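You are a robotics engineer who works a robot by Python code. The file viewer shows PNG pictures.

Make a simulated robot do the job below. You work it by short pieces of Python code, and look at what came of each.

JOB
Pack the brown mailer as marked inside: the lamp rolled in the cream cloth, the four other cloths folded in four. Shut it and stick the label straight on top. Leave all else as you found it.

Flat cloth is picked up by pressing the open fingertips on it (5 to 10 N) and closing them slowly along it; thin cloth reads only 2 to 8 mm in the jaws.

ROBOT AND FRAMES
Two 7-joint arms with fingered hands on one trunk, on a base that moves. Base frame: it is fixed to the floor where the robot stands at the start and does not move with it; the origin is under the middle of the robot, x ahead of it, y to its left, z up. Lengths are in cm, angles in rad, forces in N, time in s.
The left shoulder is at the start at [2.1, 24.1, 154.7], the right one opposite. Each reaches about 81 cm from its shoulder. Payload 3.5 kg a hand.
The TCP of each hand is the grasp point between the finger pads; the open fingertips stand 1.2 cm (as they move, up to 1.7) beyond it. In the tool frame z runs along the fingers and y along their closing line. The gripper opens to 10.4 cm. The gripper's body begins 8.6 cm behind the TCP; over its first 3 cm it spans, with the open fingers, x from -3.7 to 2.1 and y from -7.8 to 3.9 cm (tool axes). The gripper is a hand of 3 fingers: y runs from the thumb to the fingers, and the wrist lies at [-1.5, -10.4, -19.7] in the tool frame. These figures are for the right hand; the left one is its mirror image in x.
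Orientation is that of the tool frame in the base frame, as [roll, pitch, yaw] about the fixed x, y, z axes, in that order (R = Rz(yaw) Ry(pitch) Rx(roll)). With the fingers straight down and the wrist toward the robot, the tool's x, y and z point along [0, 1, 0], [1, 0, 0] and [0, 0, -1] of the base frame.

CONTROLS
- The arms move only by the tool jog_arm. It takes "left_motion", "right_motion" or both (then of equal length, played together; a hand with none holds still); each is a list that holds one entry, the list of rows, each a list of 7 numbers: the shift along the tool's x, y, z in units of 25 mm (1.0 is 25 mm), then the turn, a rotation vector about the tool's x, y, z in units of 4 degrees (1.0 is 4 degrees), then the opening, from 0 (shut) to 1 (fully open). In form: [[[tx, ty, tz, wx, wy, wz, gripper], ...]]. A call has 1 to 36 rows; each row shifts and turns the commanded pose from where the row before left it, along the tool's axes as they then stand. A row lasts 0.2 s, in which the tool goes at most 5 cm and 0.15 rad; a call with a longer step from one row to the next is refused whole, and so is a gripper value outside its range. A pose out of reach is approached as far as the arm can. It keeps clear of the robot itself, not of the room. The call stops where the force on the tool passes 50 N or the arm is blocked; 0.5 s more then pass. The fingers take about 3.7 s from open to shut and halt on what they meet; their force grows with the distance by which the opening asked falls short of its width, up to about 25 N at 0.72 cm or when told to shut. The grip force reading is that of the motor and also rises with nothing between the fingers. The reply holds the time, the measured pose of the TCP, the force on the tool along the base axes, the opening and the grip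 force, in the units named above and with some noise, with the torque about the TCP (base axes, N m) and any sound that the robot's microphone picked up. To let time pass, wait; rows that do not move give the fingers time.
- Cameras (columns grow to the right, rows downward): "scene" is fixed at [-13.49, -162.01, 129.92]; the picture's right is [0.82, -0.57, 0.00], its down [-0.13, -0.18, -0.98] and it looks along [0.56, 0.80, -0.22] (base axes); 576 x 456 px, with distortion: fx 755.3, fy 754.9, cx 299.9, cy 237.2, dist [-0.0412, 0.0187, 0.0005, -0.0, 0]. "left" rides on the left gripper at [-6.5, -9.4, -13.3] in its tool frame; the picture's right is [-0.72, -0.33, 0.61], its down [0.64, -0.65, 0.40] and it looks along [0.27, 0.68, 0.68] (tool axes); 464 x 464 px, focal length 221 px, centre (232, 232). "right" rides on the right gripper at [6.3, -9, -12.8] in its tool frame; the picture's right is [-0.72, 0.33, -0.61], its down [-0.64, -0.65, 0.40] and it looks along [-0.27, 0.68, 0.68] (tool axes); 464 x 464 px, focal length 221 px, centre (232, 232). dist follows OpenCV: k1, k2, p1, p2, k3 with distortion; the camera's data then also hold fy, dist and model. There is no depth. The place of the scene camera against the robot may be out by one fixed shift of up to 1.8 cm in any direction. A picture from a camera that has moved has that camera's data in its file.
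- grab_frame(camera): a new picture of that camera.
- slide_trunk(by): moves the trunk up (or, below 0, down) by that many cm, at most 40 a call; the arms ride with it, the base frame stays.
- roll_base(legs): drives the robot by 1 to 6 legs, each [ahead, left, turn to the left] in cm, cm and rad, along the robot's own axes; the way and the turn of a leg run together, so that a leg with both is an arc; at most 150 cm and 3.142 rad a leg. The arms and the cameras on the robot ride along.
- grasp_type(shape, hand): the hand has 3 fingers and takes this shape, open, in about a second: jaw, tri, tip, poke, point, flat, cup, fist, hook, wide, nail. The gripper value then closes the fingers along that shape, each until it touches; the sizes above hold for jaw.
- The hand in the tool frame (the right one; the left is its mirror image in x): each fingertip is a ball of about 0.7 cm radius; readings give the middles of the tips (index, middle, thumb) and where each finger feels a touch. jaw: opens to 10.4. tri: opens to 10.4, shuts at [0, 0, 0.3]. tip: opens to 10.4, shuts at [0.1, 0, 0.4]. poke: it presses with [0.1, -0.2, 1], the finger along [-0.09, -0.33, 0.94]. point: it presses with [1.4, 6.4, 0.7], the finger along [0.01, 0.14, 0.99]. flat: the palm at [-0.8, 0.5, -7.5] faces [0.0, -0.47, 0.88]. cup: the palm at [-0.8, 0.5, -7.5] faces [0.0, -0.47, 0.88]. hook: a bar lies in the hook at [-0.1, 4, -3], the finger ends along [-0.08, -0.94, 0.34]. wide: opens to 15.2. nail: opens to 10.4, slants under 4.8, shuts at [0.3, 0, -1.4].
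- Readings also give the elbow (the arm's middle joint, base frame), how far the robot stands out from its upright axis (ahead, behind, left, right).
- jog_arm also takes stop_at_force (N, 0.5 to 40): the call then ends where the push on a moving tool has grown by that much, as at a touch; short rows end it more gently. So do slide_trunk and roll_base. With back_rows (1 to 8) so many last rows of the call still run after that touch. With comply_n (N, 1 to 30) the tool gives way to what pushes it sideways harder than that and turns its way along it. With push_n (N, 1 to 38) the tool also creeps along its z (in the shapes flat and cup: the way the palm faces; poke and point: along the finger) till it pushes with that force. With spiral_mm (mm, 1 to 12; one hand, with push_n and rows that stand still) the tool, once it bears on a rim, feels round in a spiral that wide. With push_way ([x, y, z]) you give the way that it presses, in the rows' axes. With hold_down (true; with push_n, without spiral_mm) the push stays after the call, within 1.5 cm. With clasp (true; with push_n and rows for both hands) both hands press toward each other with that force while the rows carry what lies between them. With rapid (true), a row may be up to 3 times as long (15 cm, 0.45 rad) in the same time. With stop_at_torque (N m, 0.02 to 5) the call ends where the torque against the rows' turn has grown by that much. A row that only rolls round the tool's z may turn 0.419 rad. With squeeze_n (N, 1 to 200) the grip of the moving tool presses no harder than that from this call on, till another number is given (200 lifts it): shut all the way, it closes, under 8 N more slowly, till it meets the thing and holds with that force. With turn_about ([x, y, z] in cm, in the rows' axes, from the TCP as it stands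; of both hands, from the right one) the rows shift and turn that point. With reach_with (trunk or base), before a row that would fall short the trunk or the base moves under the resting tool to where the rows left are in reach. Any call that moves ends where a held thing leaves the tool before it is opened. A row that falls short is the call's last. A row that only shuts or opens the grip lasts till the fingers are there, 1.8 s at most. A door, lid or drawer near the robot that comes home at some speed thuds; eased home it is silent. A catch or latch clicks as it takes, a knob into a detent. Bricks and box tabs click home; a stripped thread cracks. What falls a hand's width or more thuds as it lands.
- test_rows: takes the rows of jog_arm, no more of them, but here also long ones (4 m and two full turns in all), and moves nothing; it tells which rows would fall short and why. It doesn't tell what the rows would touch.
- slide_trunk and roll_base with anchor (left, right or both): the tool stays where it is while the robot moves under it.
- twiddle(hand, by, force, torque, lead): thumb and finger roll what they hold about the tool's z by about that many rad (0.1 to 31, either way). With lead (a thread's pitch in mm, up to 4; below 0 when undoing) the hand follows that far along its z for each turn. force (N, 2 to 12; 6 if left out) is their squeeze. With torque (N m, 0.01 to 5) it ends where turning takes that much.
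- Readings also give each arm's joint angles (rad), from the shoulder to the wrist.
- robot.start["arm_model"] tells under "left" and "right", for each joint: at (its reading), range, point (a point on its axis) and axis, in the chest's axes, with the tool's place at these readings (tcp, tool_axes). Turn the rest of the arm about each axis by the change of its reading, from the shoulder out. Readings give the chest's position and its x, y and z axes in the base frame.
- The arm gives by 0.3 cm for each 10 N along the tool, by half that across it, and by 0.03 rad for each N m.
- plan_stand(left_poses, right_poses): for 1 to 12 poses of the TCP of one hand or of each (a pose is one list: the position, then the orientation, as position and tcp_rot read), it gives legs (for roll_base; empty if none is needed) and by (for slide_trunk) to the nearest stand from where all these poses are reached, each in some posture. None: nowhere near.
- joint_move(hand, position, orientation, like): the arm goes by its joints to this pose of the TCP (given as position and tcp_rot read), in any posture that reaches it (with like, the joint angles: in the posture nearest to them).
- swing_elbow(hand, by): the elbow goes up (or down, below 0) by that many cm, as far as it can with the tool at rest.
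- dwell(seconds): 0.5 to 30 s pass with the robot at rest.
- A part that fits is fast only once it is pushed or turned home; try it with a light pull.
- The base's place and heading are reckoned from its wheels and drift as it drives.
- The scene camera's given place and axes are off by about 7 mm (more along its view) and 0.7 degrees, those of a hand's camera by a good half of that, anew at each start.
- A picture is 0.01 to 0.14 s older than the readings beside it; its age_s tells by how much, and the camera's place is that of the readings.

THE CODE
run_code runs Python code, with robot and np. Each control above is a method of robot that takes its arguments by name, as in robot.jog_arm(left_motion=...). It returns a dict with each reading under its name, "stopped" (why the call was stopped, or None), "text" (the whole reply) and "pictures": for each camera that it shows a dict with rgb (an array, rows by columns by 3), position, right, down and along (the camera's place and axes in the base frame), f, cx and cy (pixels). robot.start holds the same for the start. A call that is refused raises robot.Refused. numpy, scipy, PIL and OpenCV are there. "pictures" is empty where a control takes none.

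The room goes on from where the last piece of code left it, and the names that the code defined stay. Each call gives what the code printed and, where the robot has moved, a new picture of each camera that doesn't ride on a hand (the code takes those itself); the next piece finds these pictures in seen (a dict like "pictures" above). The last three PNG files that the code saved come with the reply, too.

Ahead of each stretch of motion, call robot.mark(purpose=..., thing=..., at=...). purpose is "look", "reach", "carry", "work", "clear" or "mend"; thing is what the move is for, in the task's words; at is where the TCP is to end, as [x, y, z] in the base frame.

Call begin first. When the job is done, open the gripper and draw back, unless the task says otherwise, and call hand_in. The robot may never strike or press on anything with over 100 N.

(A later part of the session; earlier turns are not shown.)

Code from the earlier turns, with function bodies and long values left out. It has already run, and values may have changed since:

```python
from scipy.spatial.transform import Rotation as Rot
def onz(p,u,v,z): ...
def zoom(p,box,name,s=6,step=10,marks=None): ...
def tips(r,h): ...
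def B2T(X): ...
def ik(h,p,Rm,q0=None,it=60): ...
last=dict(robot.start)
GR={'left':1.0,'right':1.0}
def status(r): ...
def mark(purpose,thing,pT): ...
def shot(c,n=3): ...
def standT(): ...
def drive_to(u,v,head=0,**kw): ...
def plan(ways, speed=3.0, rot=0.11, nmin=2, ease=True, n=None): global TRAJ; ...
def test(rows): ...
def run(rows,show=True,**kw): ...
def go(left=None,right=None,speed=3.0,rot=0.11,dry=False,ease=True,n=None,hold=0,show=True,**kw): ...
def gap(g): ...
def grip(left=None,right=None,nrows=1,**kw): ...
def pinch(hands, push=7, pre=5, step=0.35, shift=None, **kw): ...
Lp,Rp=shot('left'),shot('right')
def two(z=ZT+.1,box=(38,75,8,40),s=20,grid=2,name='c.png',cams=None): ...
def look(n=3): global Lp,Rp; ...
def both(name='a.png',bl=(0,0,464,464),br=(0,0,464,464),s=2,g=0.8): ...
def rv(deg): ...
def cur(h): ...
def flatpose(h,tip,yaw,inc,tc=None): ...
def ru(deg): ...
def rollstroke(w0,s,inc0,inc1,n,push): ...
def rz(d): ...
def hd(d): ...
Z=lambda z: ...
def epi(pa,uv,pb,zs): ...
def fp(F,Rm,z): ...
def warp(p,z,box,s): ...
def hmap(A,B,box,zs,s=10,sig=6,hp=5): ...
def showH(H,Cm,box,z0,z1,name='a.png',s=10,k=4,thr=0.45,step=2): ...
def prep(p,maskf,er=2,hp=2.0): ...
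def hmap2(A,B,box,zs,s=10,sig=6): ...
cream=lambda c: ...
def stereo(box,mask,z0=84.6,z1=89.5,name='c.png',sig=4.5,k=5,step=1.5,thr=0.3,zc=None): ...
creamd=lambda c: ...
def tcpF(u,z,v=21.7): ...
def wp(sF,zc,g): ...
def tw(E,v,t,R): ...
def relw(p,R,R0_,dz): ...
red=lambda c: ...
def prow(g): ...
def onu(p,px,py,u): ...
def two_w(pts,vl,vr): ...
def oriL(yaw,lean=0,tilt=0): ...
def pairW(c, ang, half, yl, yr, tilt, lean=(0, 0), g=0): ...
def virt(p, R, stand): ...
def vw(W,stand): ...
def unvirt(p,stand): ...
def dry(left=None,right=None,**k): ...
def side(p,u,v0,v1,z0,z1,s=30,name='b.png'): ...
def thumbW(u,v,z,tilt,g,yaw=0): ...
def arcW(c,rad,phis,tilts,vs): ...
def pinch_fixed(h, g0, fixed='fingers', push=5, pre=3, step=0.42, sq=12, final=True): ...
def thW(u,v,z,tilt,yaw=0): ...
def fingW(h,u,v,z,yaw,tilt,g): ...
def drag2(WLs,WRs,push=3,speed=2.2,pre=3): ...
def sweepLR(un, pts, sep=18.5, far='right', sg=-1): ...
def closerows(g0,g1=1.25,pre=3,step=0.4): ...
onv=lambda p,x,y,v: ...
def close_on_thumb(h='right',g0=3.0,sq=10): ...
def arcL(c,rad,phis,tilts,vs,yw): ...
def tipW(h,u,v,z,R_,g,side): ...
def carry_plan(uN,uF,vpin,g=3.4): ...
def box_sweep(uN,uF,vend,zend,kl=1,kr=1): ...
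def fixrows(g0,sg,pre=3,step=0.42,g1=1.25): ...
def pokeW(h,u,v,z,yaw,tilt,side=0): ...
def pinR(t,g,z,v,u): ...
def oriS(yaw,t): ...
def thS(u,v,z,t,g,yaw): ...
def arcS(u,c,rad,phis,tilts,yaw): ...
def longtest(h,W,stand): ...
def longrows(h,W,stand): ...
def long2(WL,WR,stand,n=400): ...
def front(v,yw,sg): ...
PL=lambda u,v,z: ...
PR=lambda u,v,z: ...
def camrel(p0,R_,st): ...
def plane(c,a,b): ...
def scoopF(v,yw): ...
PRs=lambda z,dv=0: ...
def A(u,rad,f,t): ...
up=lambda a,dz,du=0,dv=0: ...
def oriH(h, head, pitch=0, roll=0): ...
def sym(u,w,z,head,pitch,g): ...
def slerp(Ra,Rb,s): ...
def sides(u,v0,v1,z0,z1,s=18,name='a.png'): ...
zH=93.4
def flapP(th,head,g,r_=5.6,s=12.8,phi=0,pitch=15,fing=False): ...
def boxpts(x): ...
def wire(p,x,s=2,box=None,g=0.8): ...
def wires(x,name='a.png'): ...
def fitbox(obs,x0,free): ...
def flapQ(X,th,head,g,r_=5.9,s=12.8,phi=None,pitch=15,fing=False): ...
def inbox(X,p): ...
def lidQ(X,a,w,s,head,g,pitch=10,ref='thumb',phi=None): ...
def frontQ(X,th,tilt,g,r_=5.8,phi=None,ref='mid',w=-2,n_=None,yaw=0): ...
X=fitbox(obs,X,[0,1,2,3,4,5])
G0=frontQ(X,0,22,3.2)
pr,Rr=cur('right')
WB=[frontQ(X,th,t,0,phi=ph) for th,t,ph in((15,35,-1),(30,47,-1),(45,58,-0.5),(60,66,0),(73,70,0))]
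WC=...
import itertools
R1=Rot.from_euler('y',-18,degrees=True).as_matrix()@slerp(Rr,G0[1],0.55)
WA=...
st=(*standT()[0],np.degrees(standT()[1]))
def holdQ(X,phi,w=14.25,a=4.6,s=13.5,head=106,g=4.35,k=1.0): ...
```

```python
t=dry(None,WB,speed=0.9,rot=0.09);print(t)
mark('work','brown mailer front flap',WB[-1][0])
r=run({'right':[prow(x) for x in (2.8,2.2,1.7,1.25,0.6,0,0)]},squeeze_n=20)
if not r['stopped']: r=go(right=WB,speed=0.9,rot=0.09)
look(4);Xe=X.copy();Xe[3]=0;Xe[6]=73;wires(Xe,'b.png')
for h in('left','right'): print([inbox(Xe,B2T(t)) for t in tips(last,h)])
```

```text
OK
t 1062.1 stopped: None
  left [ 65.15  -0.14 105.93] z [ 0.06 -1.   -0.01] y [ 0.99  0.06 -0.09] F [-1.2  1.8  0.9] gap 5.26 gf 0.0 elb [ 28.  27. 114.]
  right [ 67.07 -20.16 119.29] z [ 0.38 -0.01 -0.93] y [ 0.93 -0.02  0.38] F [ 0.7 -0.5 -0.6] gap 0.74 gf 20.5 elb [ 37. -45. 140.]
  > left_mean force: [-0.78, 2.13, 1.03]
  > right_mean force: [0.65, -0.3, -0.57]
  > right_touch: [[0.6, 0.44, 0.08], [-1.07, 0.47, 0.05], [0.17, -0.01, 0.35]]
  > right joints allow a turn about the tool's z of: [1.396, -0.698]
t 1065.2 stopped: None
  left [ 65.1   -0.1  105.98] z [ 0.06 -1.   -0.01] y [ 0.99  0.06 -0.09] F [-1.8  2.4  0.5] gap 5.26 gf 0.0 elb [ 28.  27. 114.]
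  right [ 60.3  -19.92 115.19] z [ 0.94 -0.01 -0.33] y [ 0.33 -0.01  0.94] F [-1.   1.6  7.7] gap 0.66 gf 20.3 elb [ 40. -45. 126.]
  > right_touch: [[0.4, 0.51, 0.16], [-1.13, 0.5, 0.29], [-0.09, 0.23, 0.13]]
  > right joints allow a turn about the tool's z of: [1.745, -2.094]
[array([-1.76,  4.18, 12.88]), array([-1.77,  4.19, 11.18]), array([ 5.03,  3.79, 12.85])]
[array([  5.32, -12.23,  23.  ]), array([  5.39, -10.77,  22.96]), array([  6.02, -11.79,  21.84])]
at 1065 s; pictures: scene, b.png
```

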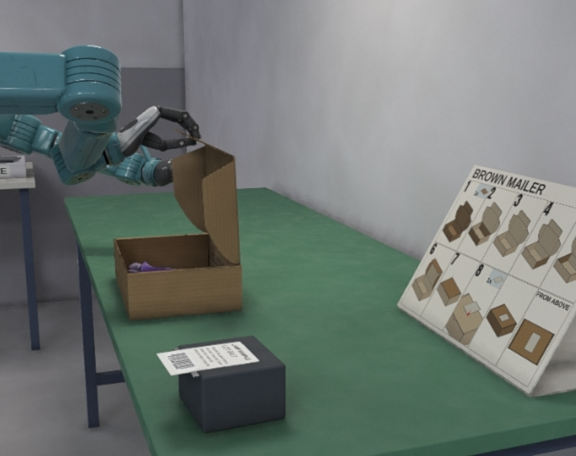

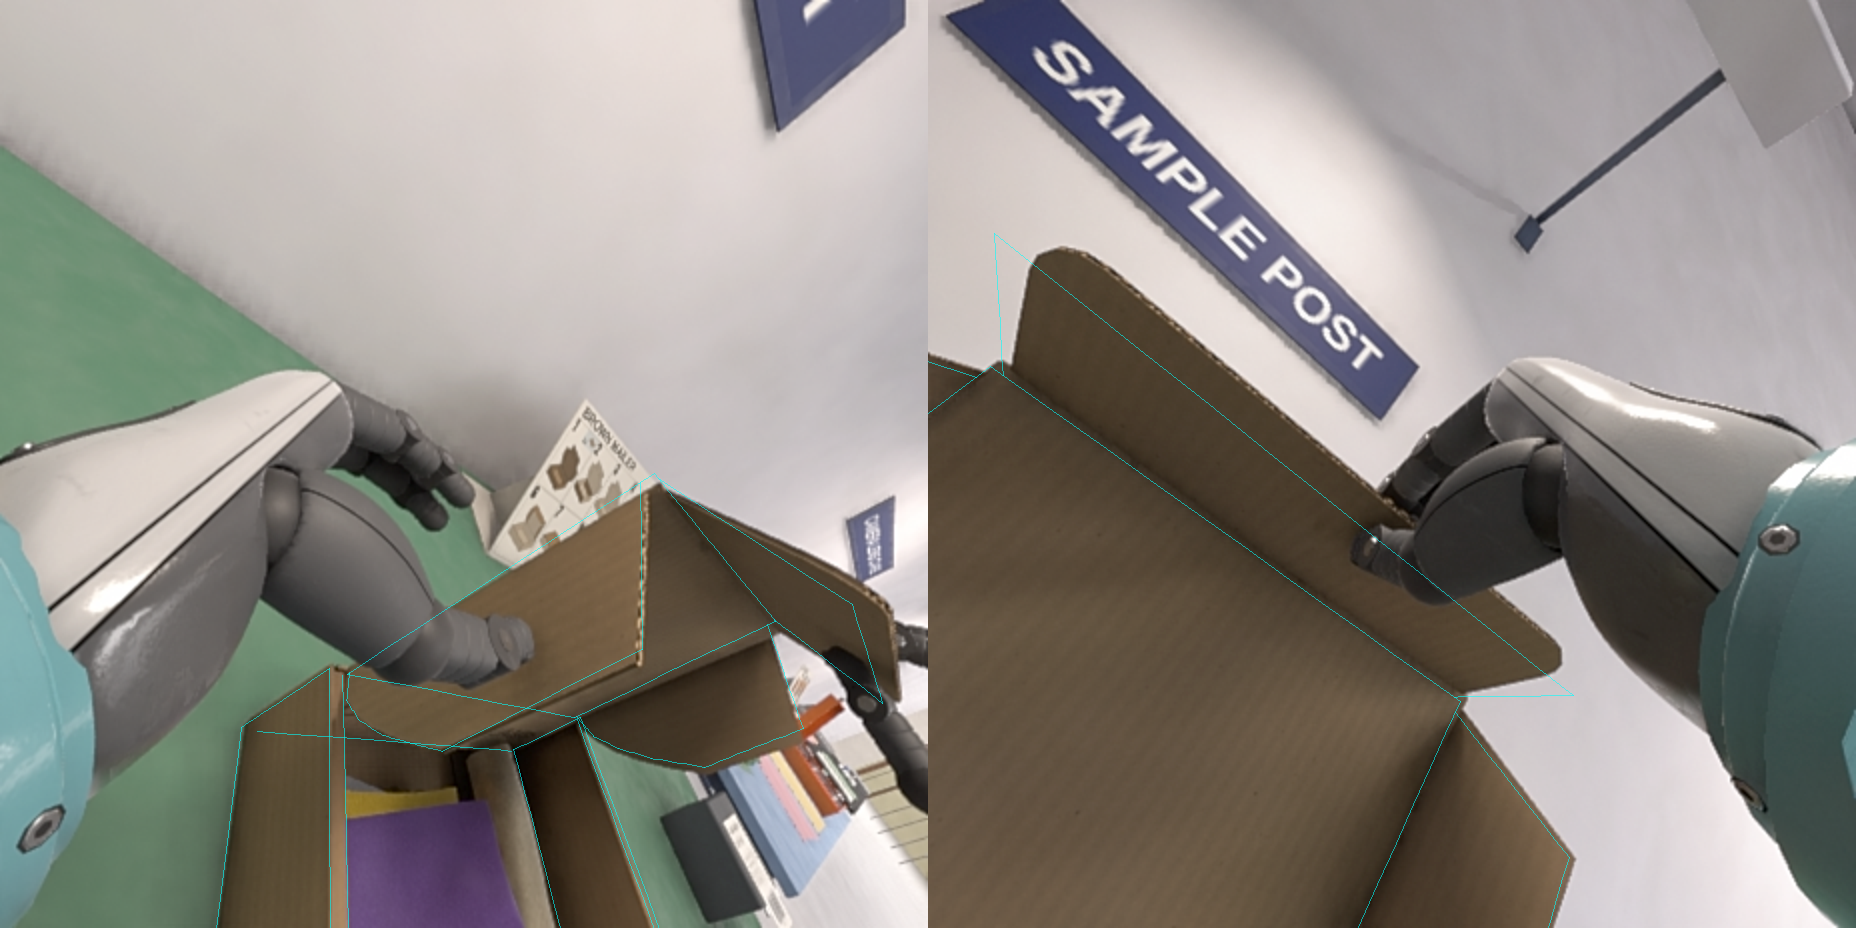

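```python
X[3]=0.5
W1=[frontQ(X,88,74,0,phi=0.5,r_=5.9)]
WC=[frontQ(X,th,t,g_,phi=0.5,ref='fing',r_=r_) for th,t,g_,r_ in((95,72,2.0,5.8),(108,68,3.4,5.7),(123,64,4.2,5.6),(139,60,4.6,5.5))]
print(dry(None,W1+WC,speed=0.8))
mark('work','brown mailer front flap',WC[-1][0])
r=go(right=W1,speed=0.8,rot=0.08)
if not r['stopped']: r=go(right=WC,speed=0.8,rot=0.08)
look(4);Xe=X.copy();Xe[6]=135;wires(Xe,'b.png')
for h in('left','right'): print([inbox(Xe,B2T(t)) for t in tips(last,h)])
```

```text
OK
t 1066.5 stopped: None
  left [ 65.08  -0.11 105.94] z [ 0.06 -1.   -0.01] y [ 0.99  0.06 -0.09] F [-1.3  2.2  1. ] gap 5.26 gf 0.0 elb [ 28.  27. 114.]
  right [ 59.86 -19.97 113.49] z [ 0.96 -0.02 -0.28] y [ 0.28 -0.    0.96] F [-1.   2.7  6.2] gap 0.72 gf 20.1 elb [ 40. -46. 122.]
  > right_touch: [[0.48, 0.41, 0.37], [-1.18, 0.37, 0.45], [0.13, 0.08, 0.01]]
  > right joints allow a turn about the tool's z of: [1.92, -2.443]
t 1069.4 stopped: None
  left [ 65.11  -0.13 105.96] z [ 0.06 -1.   -0.01] y [ 0.99  0.06 -0.09] F [-0.9  1.9  1.5] gap 5.26 gf 0.0 elb [ 28.  27. 114.]
  right [ 60.12 -19.95 107.21] z [ 0.87 -0.01 -0.49] y [ 0.49 -0.01  0.87] F [-1.2  0.3  4.1] gap 4.55 gf 0.0 elb [ 38. -48. 116.]
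  > right_touch: [-, [-1.09, 3.29, 1.23], -]
  > right joints allow a turn about the tool's z of: [1.745, -2.094]
[array([-1.88,  4.15, 12.85]), array([-1.87,  4.16, 11.14]), array([ 4.91,  3.76, 12.87])]
[array([  4.24, -12.39,  16.48]), array([  4.07, -10.67,  16.75]), array([  7.09, -11.74,  11.74])]
at 1070 s; pictures: scene, b.png
```

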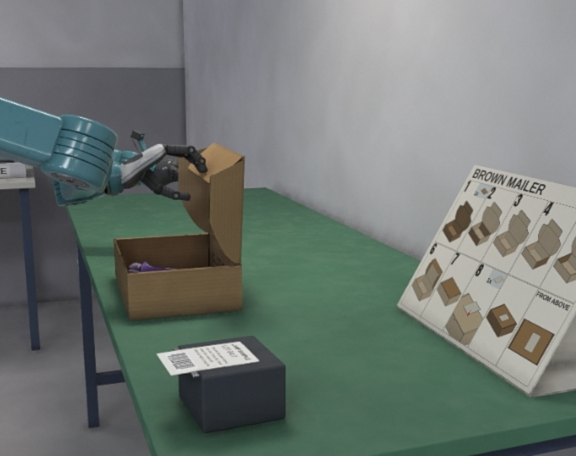

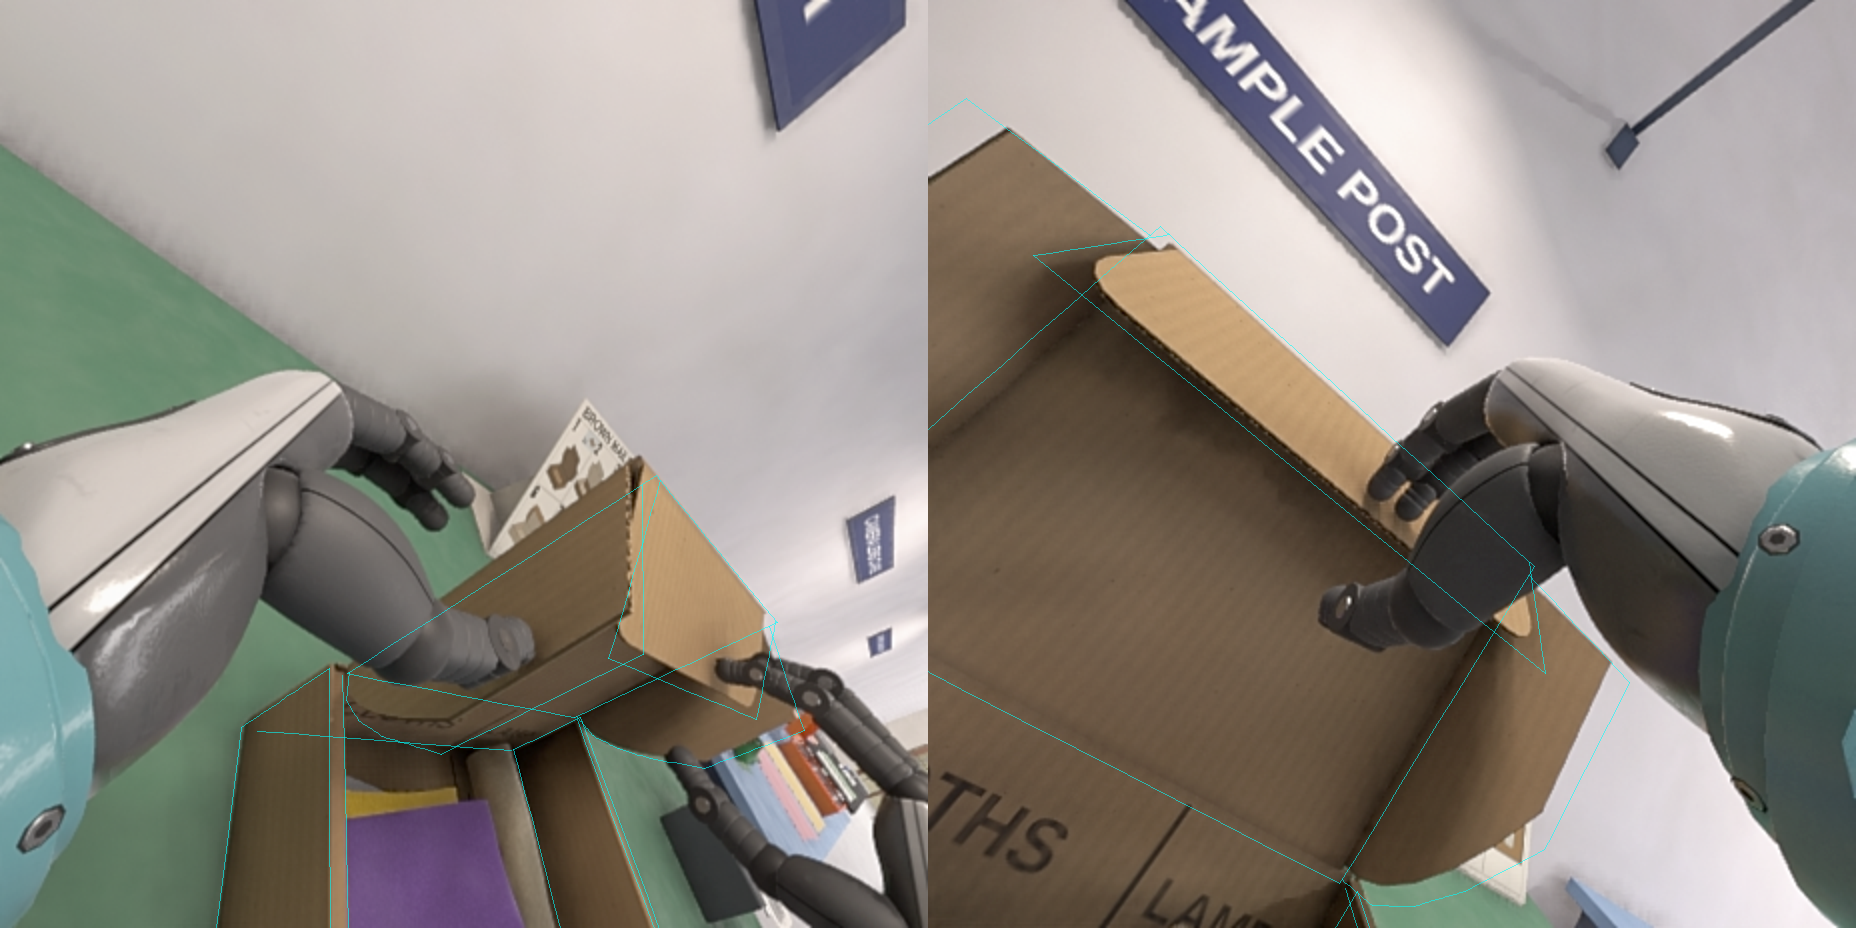

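```python
X[3]=-1.5
H0=holdQ(X,-1.5,w=18.3,a=4.7,g=4.7)
F2=frontQ(X,72,60,4.6,ref='fing',r_=6.7)
Rq=F2[1];RH=H0[1][1]
WRr=[frontQ(X,105,60,4.6,ref='fing',r_=6.1),F2,(np.array(F2[0])+[-4.5,-5,0],slerp(Rq,RH,0.15),gap(4.6)),([54,-35.5,112],slerp(Rq,RH,0.5),gap(4.6)),([60.5,-40.5,108.3],slerp(Rq,RH,0.85),gap(4.7)),H0[1]]
pl,Rl=cur('left')
WLl=[(pl+(np.array(H0[0][0])-pl)*s+[0,0.5*np.sin(np.pi*s),0],slerp(Rl,H0[0][1],s),gap(5.2-0.5*s)) for s in(0.02,0.05,0.2,0.5,0.8,1)]
print(np.round(F2[0],1),np.round(H0[0][0],1),np.round(H0[1][0],1))
print(dry(WLl,WRr,speed=2.2,rot=0.11))
HH=[holdQ(X,p) for p in(0,20,40,60)]
print(long2(WLl+[h[0] for h in HH],WRr+[h[1] for h in HH],st))
```

```text
[ 59.  -19.8 113.9] [ 65.4  -0.4 106.9] [ 64.8 -35.8 106.9]
OK
OK
at 1070 s; pictures: scene
```

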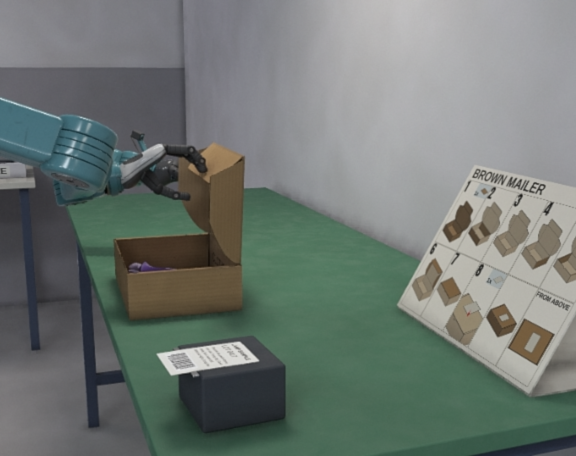

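```python
mark('reach','brown mailer side flaps',H0[1][0])
r=go(left=WLl,right=WRr,speed=2.2,rot=0.11)
look(4);Xe=X.copy();Xe[6]=66;wires(Xe,'b.png')
for h in('left','right'): print([inbox(Xe,B2T(t)) for t in tips(last,h)],last[h+'_joint angles'])
```

```text
t 1074.9 stopped: None
  left [ 65.45  -0.49 106.9 ] z [-0.29 -0.96  0.01] y [ 0.96 -0.29 -0.03] F [-1.7  1.6  1.2] gap 4.81 gf 0.2 elb [ 35.  20. 115.]
  right [ 64.83 -35.9  106.85] z [-0.25  0.97  0.  ] y [ 0.97  0.25 -0.04] F [ 1.5 -1.9  1.2] gap 4.72 gf 0.2 elb [ 34. -57. 116.]
  > left joints allow a turn about the tool's z of: [0.175, -0.175]
  > right joints allow a turn about the tool's z of: [0.175, -0.349]
[array([-1.32,  2.72, 14.08]), array([-1.29,  2.7 , 12.41]), array([ 4.77,  4.61, 13.58])] [1.211, 0.55, -1.381, 0.586, -0.047, 1.204, 2.806]
[array([-1.24,  2.88, 13.95]), array([-1.19,  2.82, 12.23]), array([ 4.73,  4.63, 13.56])] [1.257, 0.628, -1.557, 0.724, 0.124, 1.114, 2.754]
at 1075 s; pictures: scene, b.png
```

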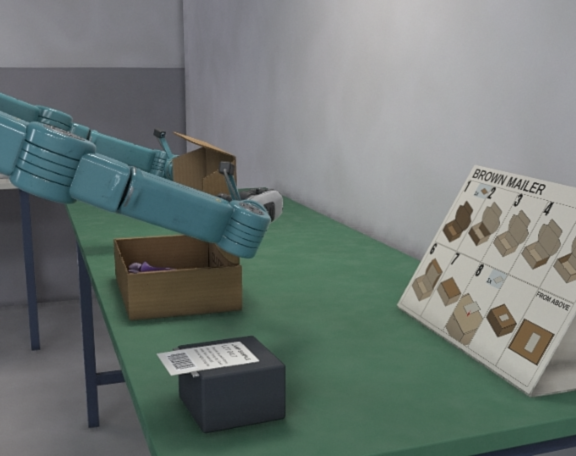

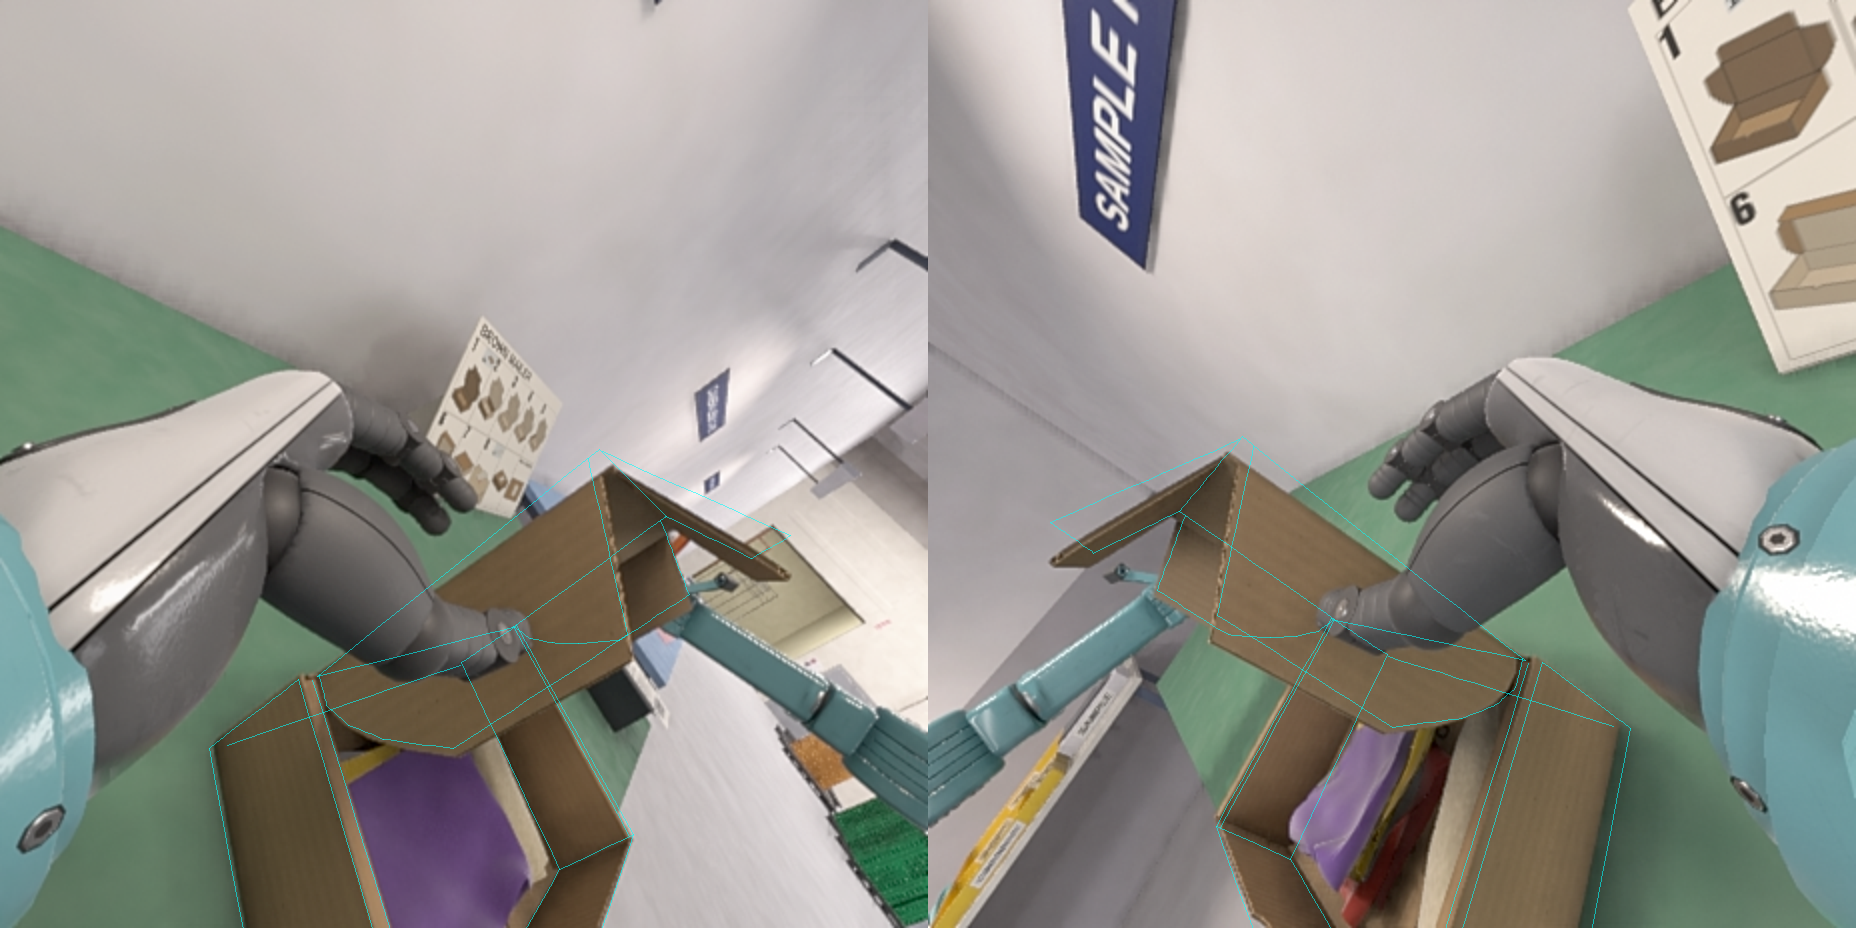

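```python
X[3]=1
HH=[holdQ(X,1,w=16.0,g=4.5),holdQ(X,2,w=14.3,g=4.35),holdQ(X,10,w=14.05,g=4.3),holdQ(X,20,w=14.05,g=4.3),holdQ(X,32,w=14.05,g=4.3)]
WL=[h[0] for h in HH];WR=[h[1] for h in HH]
t=dry(WL,WR,speed=1.1,rot=0.08);print(t)
mark('work','brown mailer lid',WL[-1][0])
if t=='OK': r=go(left=WL,right=WR,speed=1.1,rot=0.08)
look(4);Xe=X.copy();Xe[3:7]=[32,97,97,72];wires(Xe,'b.png');both('a.png',s=2)
for h in('left','right'): print([inbox(Xe,B2T(t)) for t in tips(last,h)],last[h+'_joint angles'])
```

```text
OK
t 1078.0 stopped: None
  left [ 57.99  -4.42 103.89] z [-0.25 -0.96 -0.15] y [ 0.81 -0.29  0.51] F [-0.8  2.7  2. ] gap 4.33 gf 0.1 elb [ 30.  23. 110.]
  right [ 57.59 -31.55 103.92] z [-0.22  0.97 -0.14] y [0.82 0.26 0.51] F [ 2.7 -3.9  2.6] gap 3.08 gf 0.8 elb [ 29. -60. 112.]
  > left_touch: [[-0.69, 2.3, 0.52], -, [0.11, -2.89, 1.07]]
  > right_touch: [[0.7, 1.87, 0.63], -, [-0.28, -2.07, 0.95]]
  > left joints allow a turn about the tool's z of: [0.349, -0.873]
  > right joints allow a turn about the tool's z of: [1.222, -0.524]
[array([-1.01, -1.29, 14.14]), array([-0.87, -1.34, 12.35]), array([ 4.76,  0.48, 13.44])] [0.927, 0.674, -1.143, 1.028, -0.026, 1.08, 2.105]
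[array([-0.59, -1.24, 14.12]), array([-0.45, -1.17, 12.44]), array([ 3.8 ,  0.17, 13.56])] [0.983, 0.721, -1.295, 1.086, 0.145, 1.04, 2.014]
at 1078 s; pictures: scene, b.png, a.png
```

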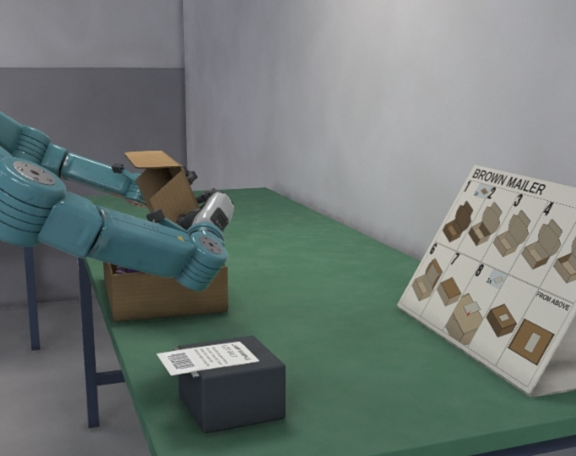

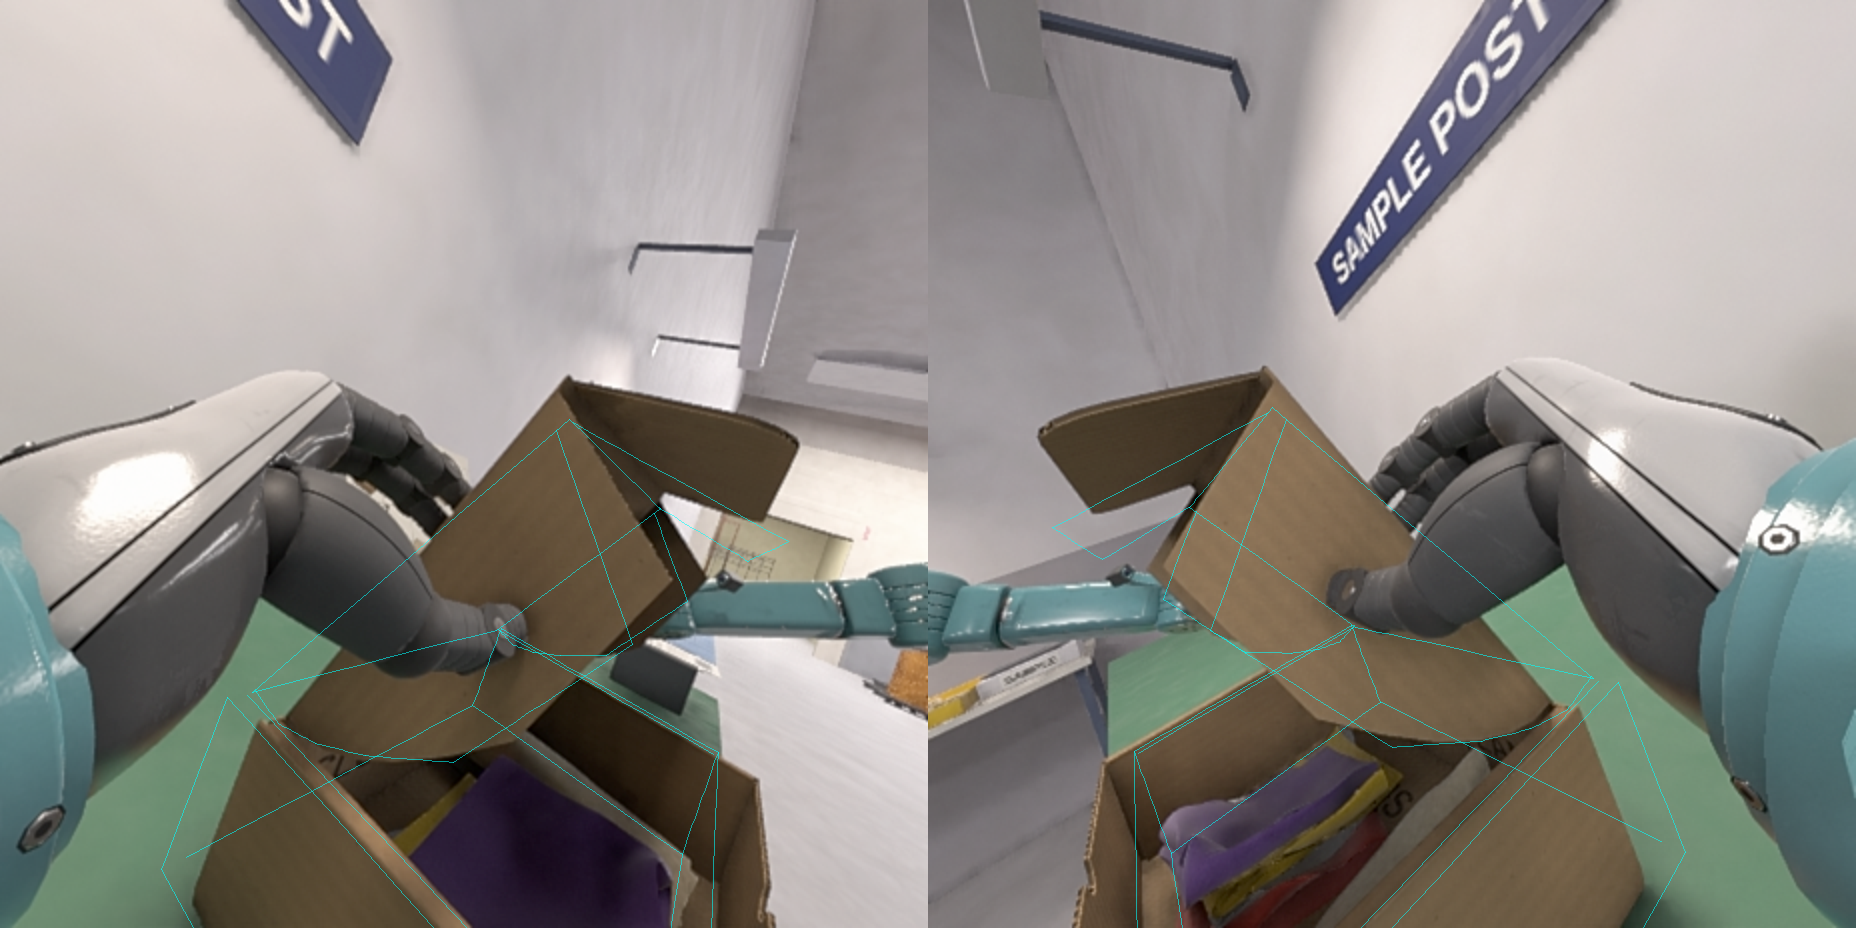

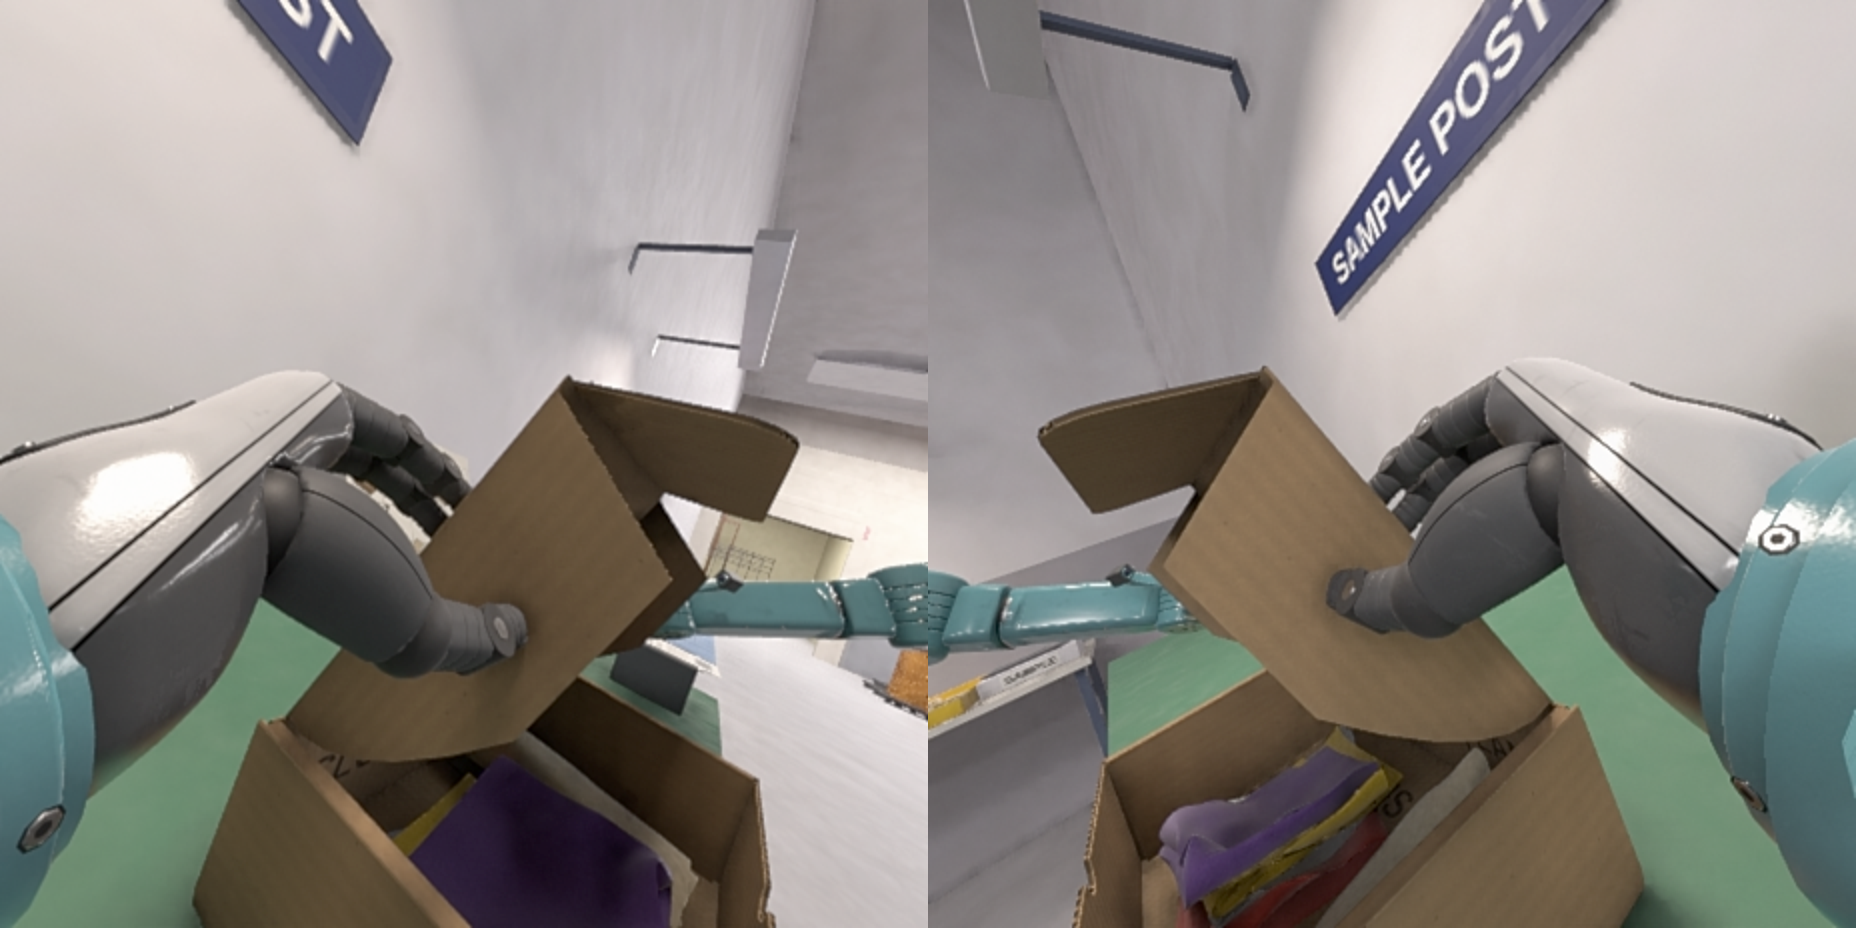

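```python
obs=[(Lp,'fL5',336,290),(Lp,'cL',284.5,188),(Lp,'cR',330,246),(Lp,'wbL',130,360.5),(Lp,'bbL',97,450),(Lp,'wfR',378,388),(Lp,'fL4',260,369),
(Rp,'fR5',117.5,283),(Rp,'cR',169,184),(Rp,'cL',133,242),(Rp,'wbR',325,353.5),(Rp,'bbR',358,442),(Rp,'wfL',88,381),(Rp,'fR4',195,359)]
X=fitbox(obs,Xe,[0,1,2,3,4,5]);X[6]=70
wires(X,'b.png')
for h in('left','right'): print([inbox(X,B2T(t)) for t in tips(last,h)])
S=shot('scene',6);zoom(S,(70,130,270,340),'c.png',s=4,step=10)
print(onz(Lp,360,360,85),onz(Rp,90,335,85),onz(Rp,90,372,85))
```

```text
[ 63.85 -18.06  -1.58  22.5  104.53 107.49  72.  ] res [1.4 0.4 0.5 0.1 0.8 0.6 3.7 3.  5.7 6.  0.1 0.4 3.9 1.2 1.8 0.7 1.1 0.7 2.3 2.4 3.5 3.8 6.5 7.  2.6 3.7 2.  0. ]
[array([-0.87, -1.39, 13.2 ]), array([-1.02, -1.43, 11.41]), array([ 4.73,  0.34, 11.56])]
[array([-0.68, -1.14, 13.02]), array([-0.81, -1.08, 11.34]), array([ 3.55,  0.3 , 11.74])]
[ 42.518 -74.794  85.   ] [ 40.089 103.717  85.   ] [41.346 35.441 85.   ]
at 1078 s; pictures: b.png, c.png
```

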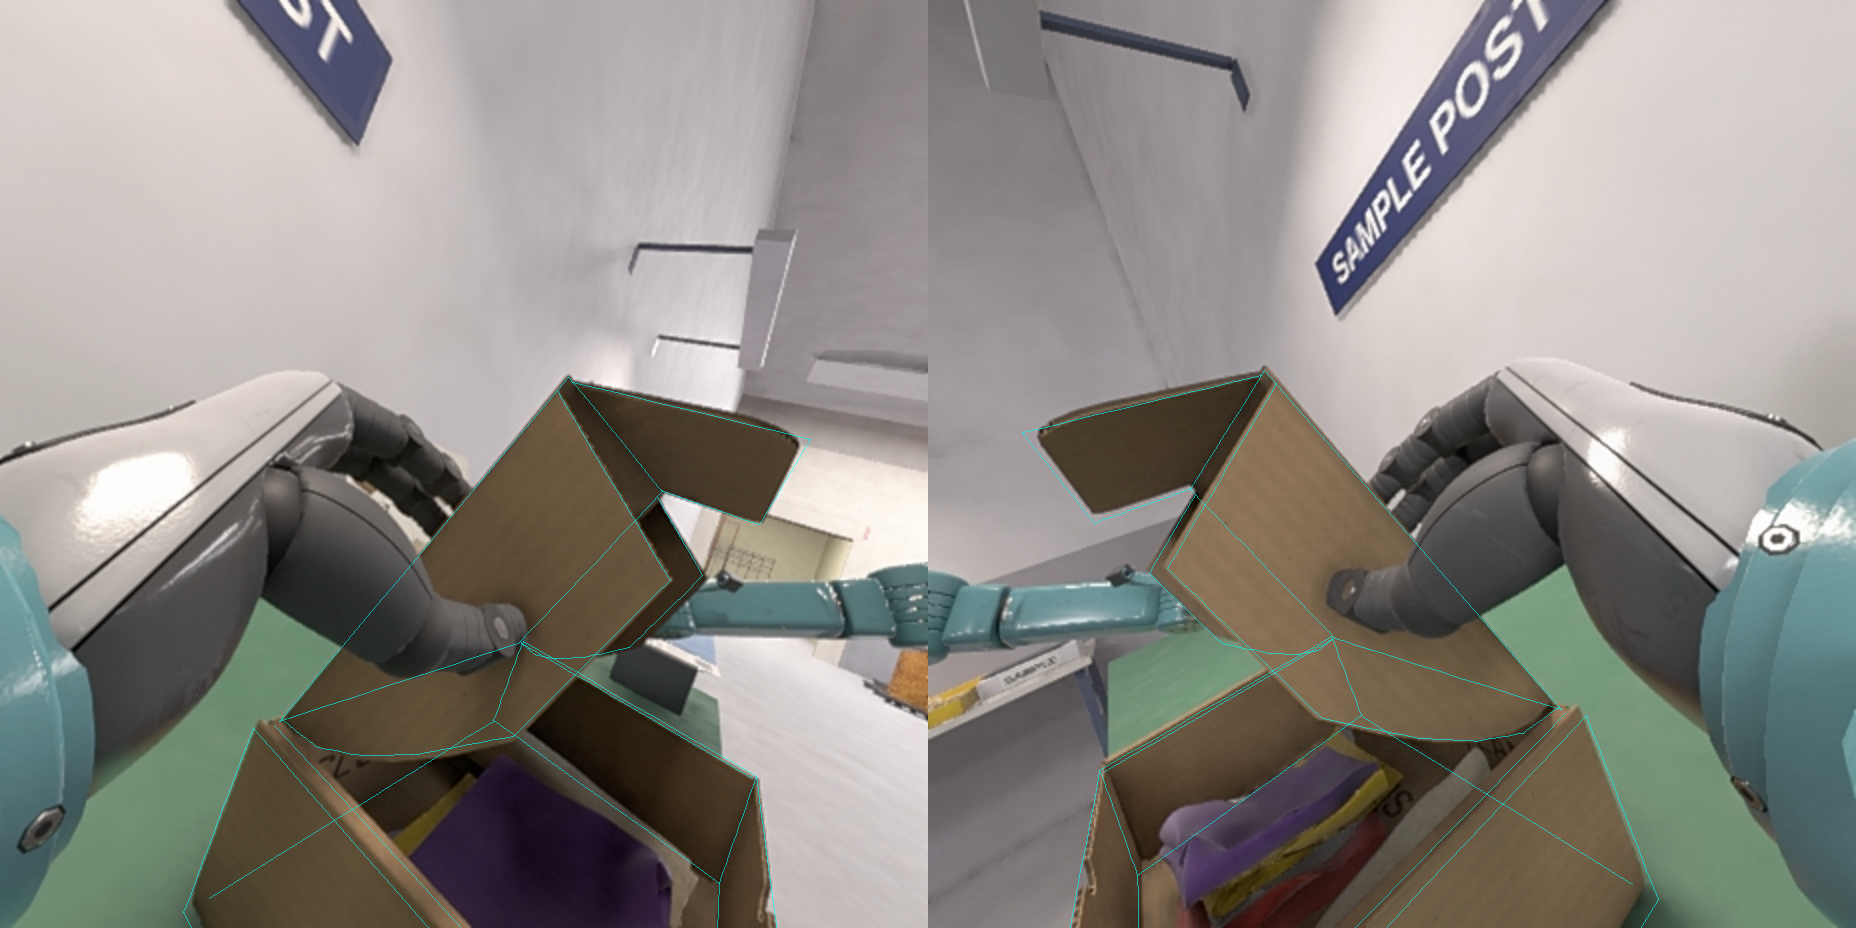

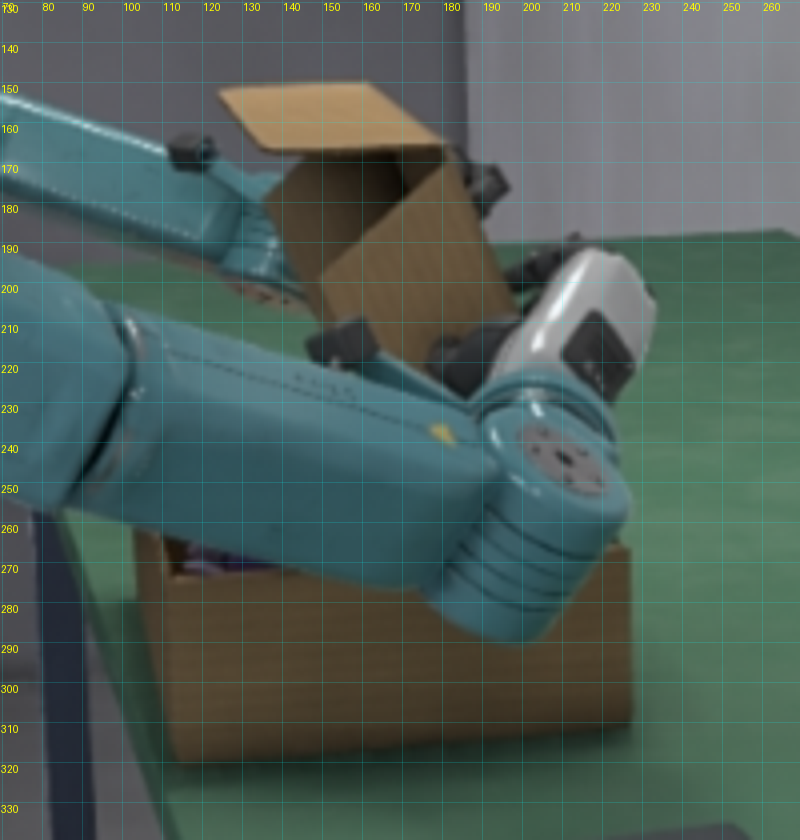

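```python
print('dispenser',onz(Lp,341.5,356,85),onz(Lp,305.5,344,85))
def contQ(X,dphi,ds,du=0,dw=0):
    # turn both hands about the hinge by dphi, sliding ds along the lid, du along the table
    out=[];Rz=Rot.from_euler('z',X[2],degrees=True).as_matrix();O=np.array([X[0],X[1],zH])
    Q=Rz@Rot.from_euler('y',-dphi,degrees=True).as_matrix()@Rz.T;ph=np.radians(X[3]+dphi);es=Rz@np.array([-np.sin(ph),0,np.cos(ph)])
    for h,sg in(('left',1),('right',-1)):
        p=B2T(last[h+'_position']);R_=cur(h)[1];out.append((list(O+Q@(p-O)+ds*es+Rz@[du,sg*dw,0]),Q@R_,GR[h]))
    return out
for d in(10,33):
    C=contQ(X,d,-0.5)
    print(d,[ (np.array(c[0])+c[1]@[-1.5*s_,-10.4,-19.7]).round(1) for c,s_ in zip(C,(-1,1))])
C=[contQ(X,5,-0.25,dw=-0.05),contQ(X,11,-0.5,dw=-0.05)]
WL=[c[0] for c in C];WR=[c[1] for c in C]
t=dry(WL,WR,speed=0.7,rot=0.06);print(t,GR)
mark('work','brown mailer lid',WL[-1][0])
if t=='OK': r=go(left=WL,right=WR,speed=0.7,rot=0.06)
look(4);Xe=X.copy();Xe[3]+=11;wires(Xe,'b.png')
for h in('left','right'): print([inbox(Xe,B2T(t)) for t in tips(last,h)])
```

```text
dispenser [ 47.614 -68.698  85.   ] [ 57.215 -61.473  85.   ]
10 [array([54.5, 17.5, 98.1]), array([ 53.3, -53.2,  98.2])]
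33 [array([53.5, 17.5, 93.7]), array([ 52.2, -53.2,  94.1])]
OK {'left': 0.41505791505791506, 'right': 0.41505791505791506}
t 1079.9 stopped: None
  left [ 56.39  -4.44 102.11] z [-0.22 -0.96 -0.19] y [ 0.7  -0.29  0.66] F [-1.   1.9  2.3] gap 4.26 gf 0.0 elb [ 29.  22. 109.]
  right [ 55.91 -31.42 102.21] z [-0.18  0.96 -0.19] y [0.71 0.26 0.65] F [ 2.2 -2.9  2.6] gap 3.3 gf 0.5 elb [ 29. -59. 110.]
  > left_touch: [[-0.64, 2.32, 0.66], -, [0.28, -2.86, 0.94]]
  > right_touch: [[0.76, 1.85, 0.62], -, [-0.16, -2.38, 1.01]]
  > left joints allow a turn about the tool's z of: [0.349, -1.047]
  > right joints allow a turn about the tool's z of: [1.396, -0.524]
[array([-0.88, -1.46, 12.7 ]), array([-1.03, -1.5 , 10.91]), array([ 4.71,  0.29, 11.09])]
[array([-0.72, -1.25, 12.58]), array([-0.79, -1.17, 10.86]), array([ 3.87,  0.34, 11.34])]
at 1080 s; pictures: scene, b.png
```

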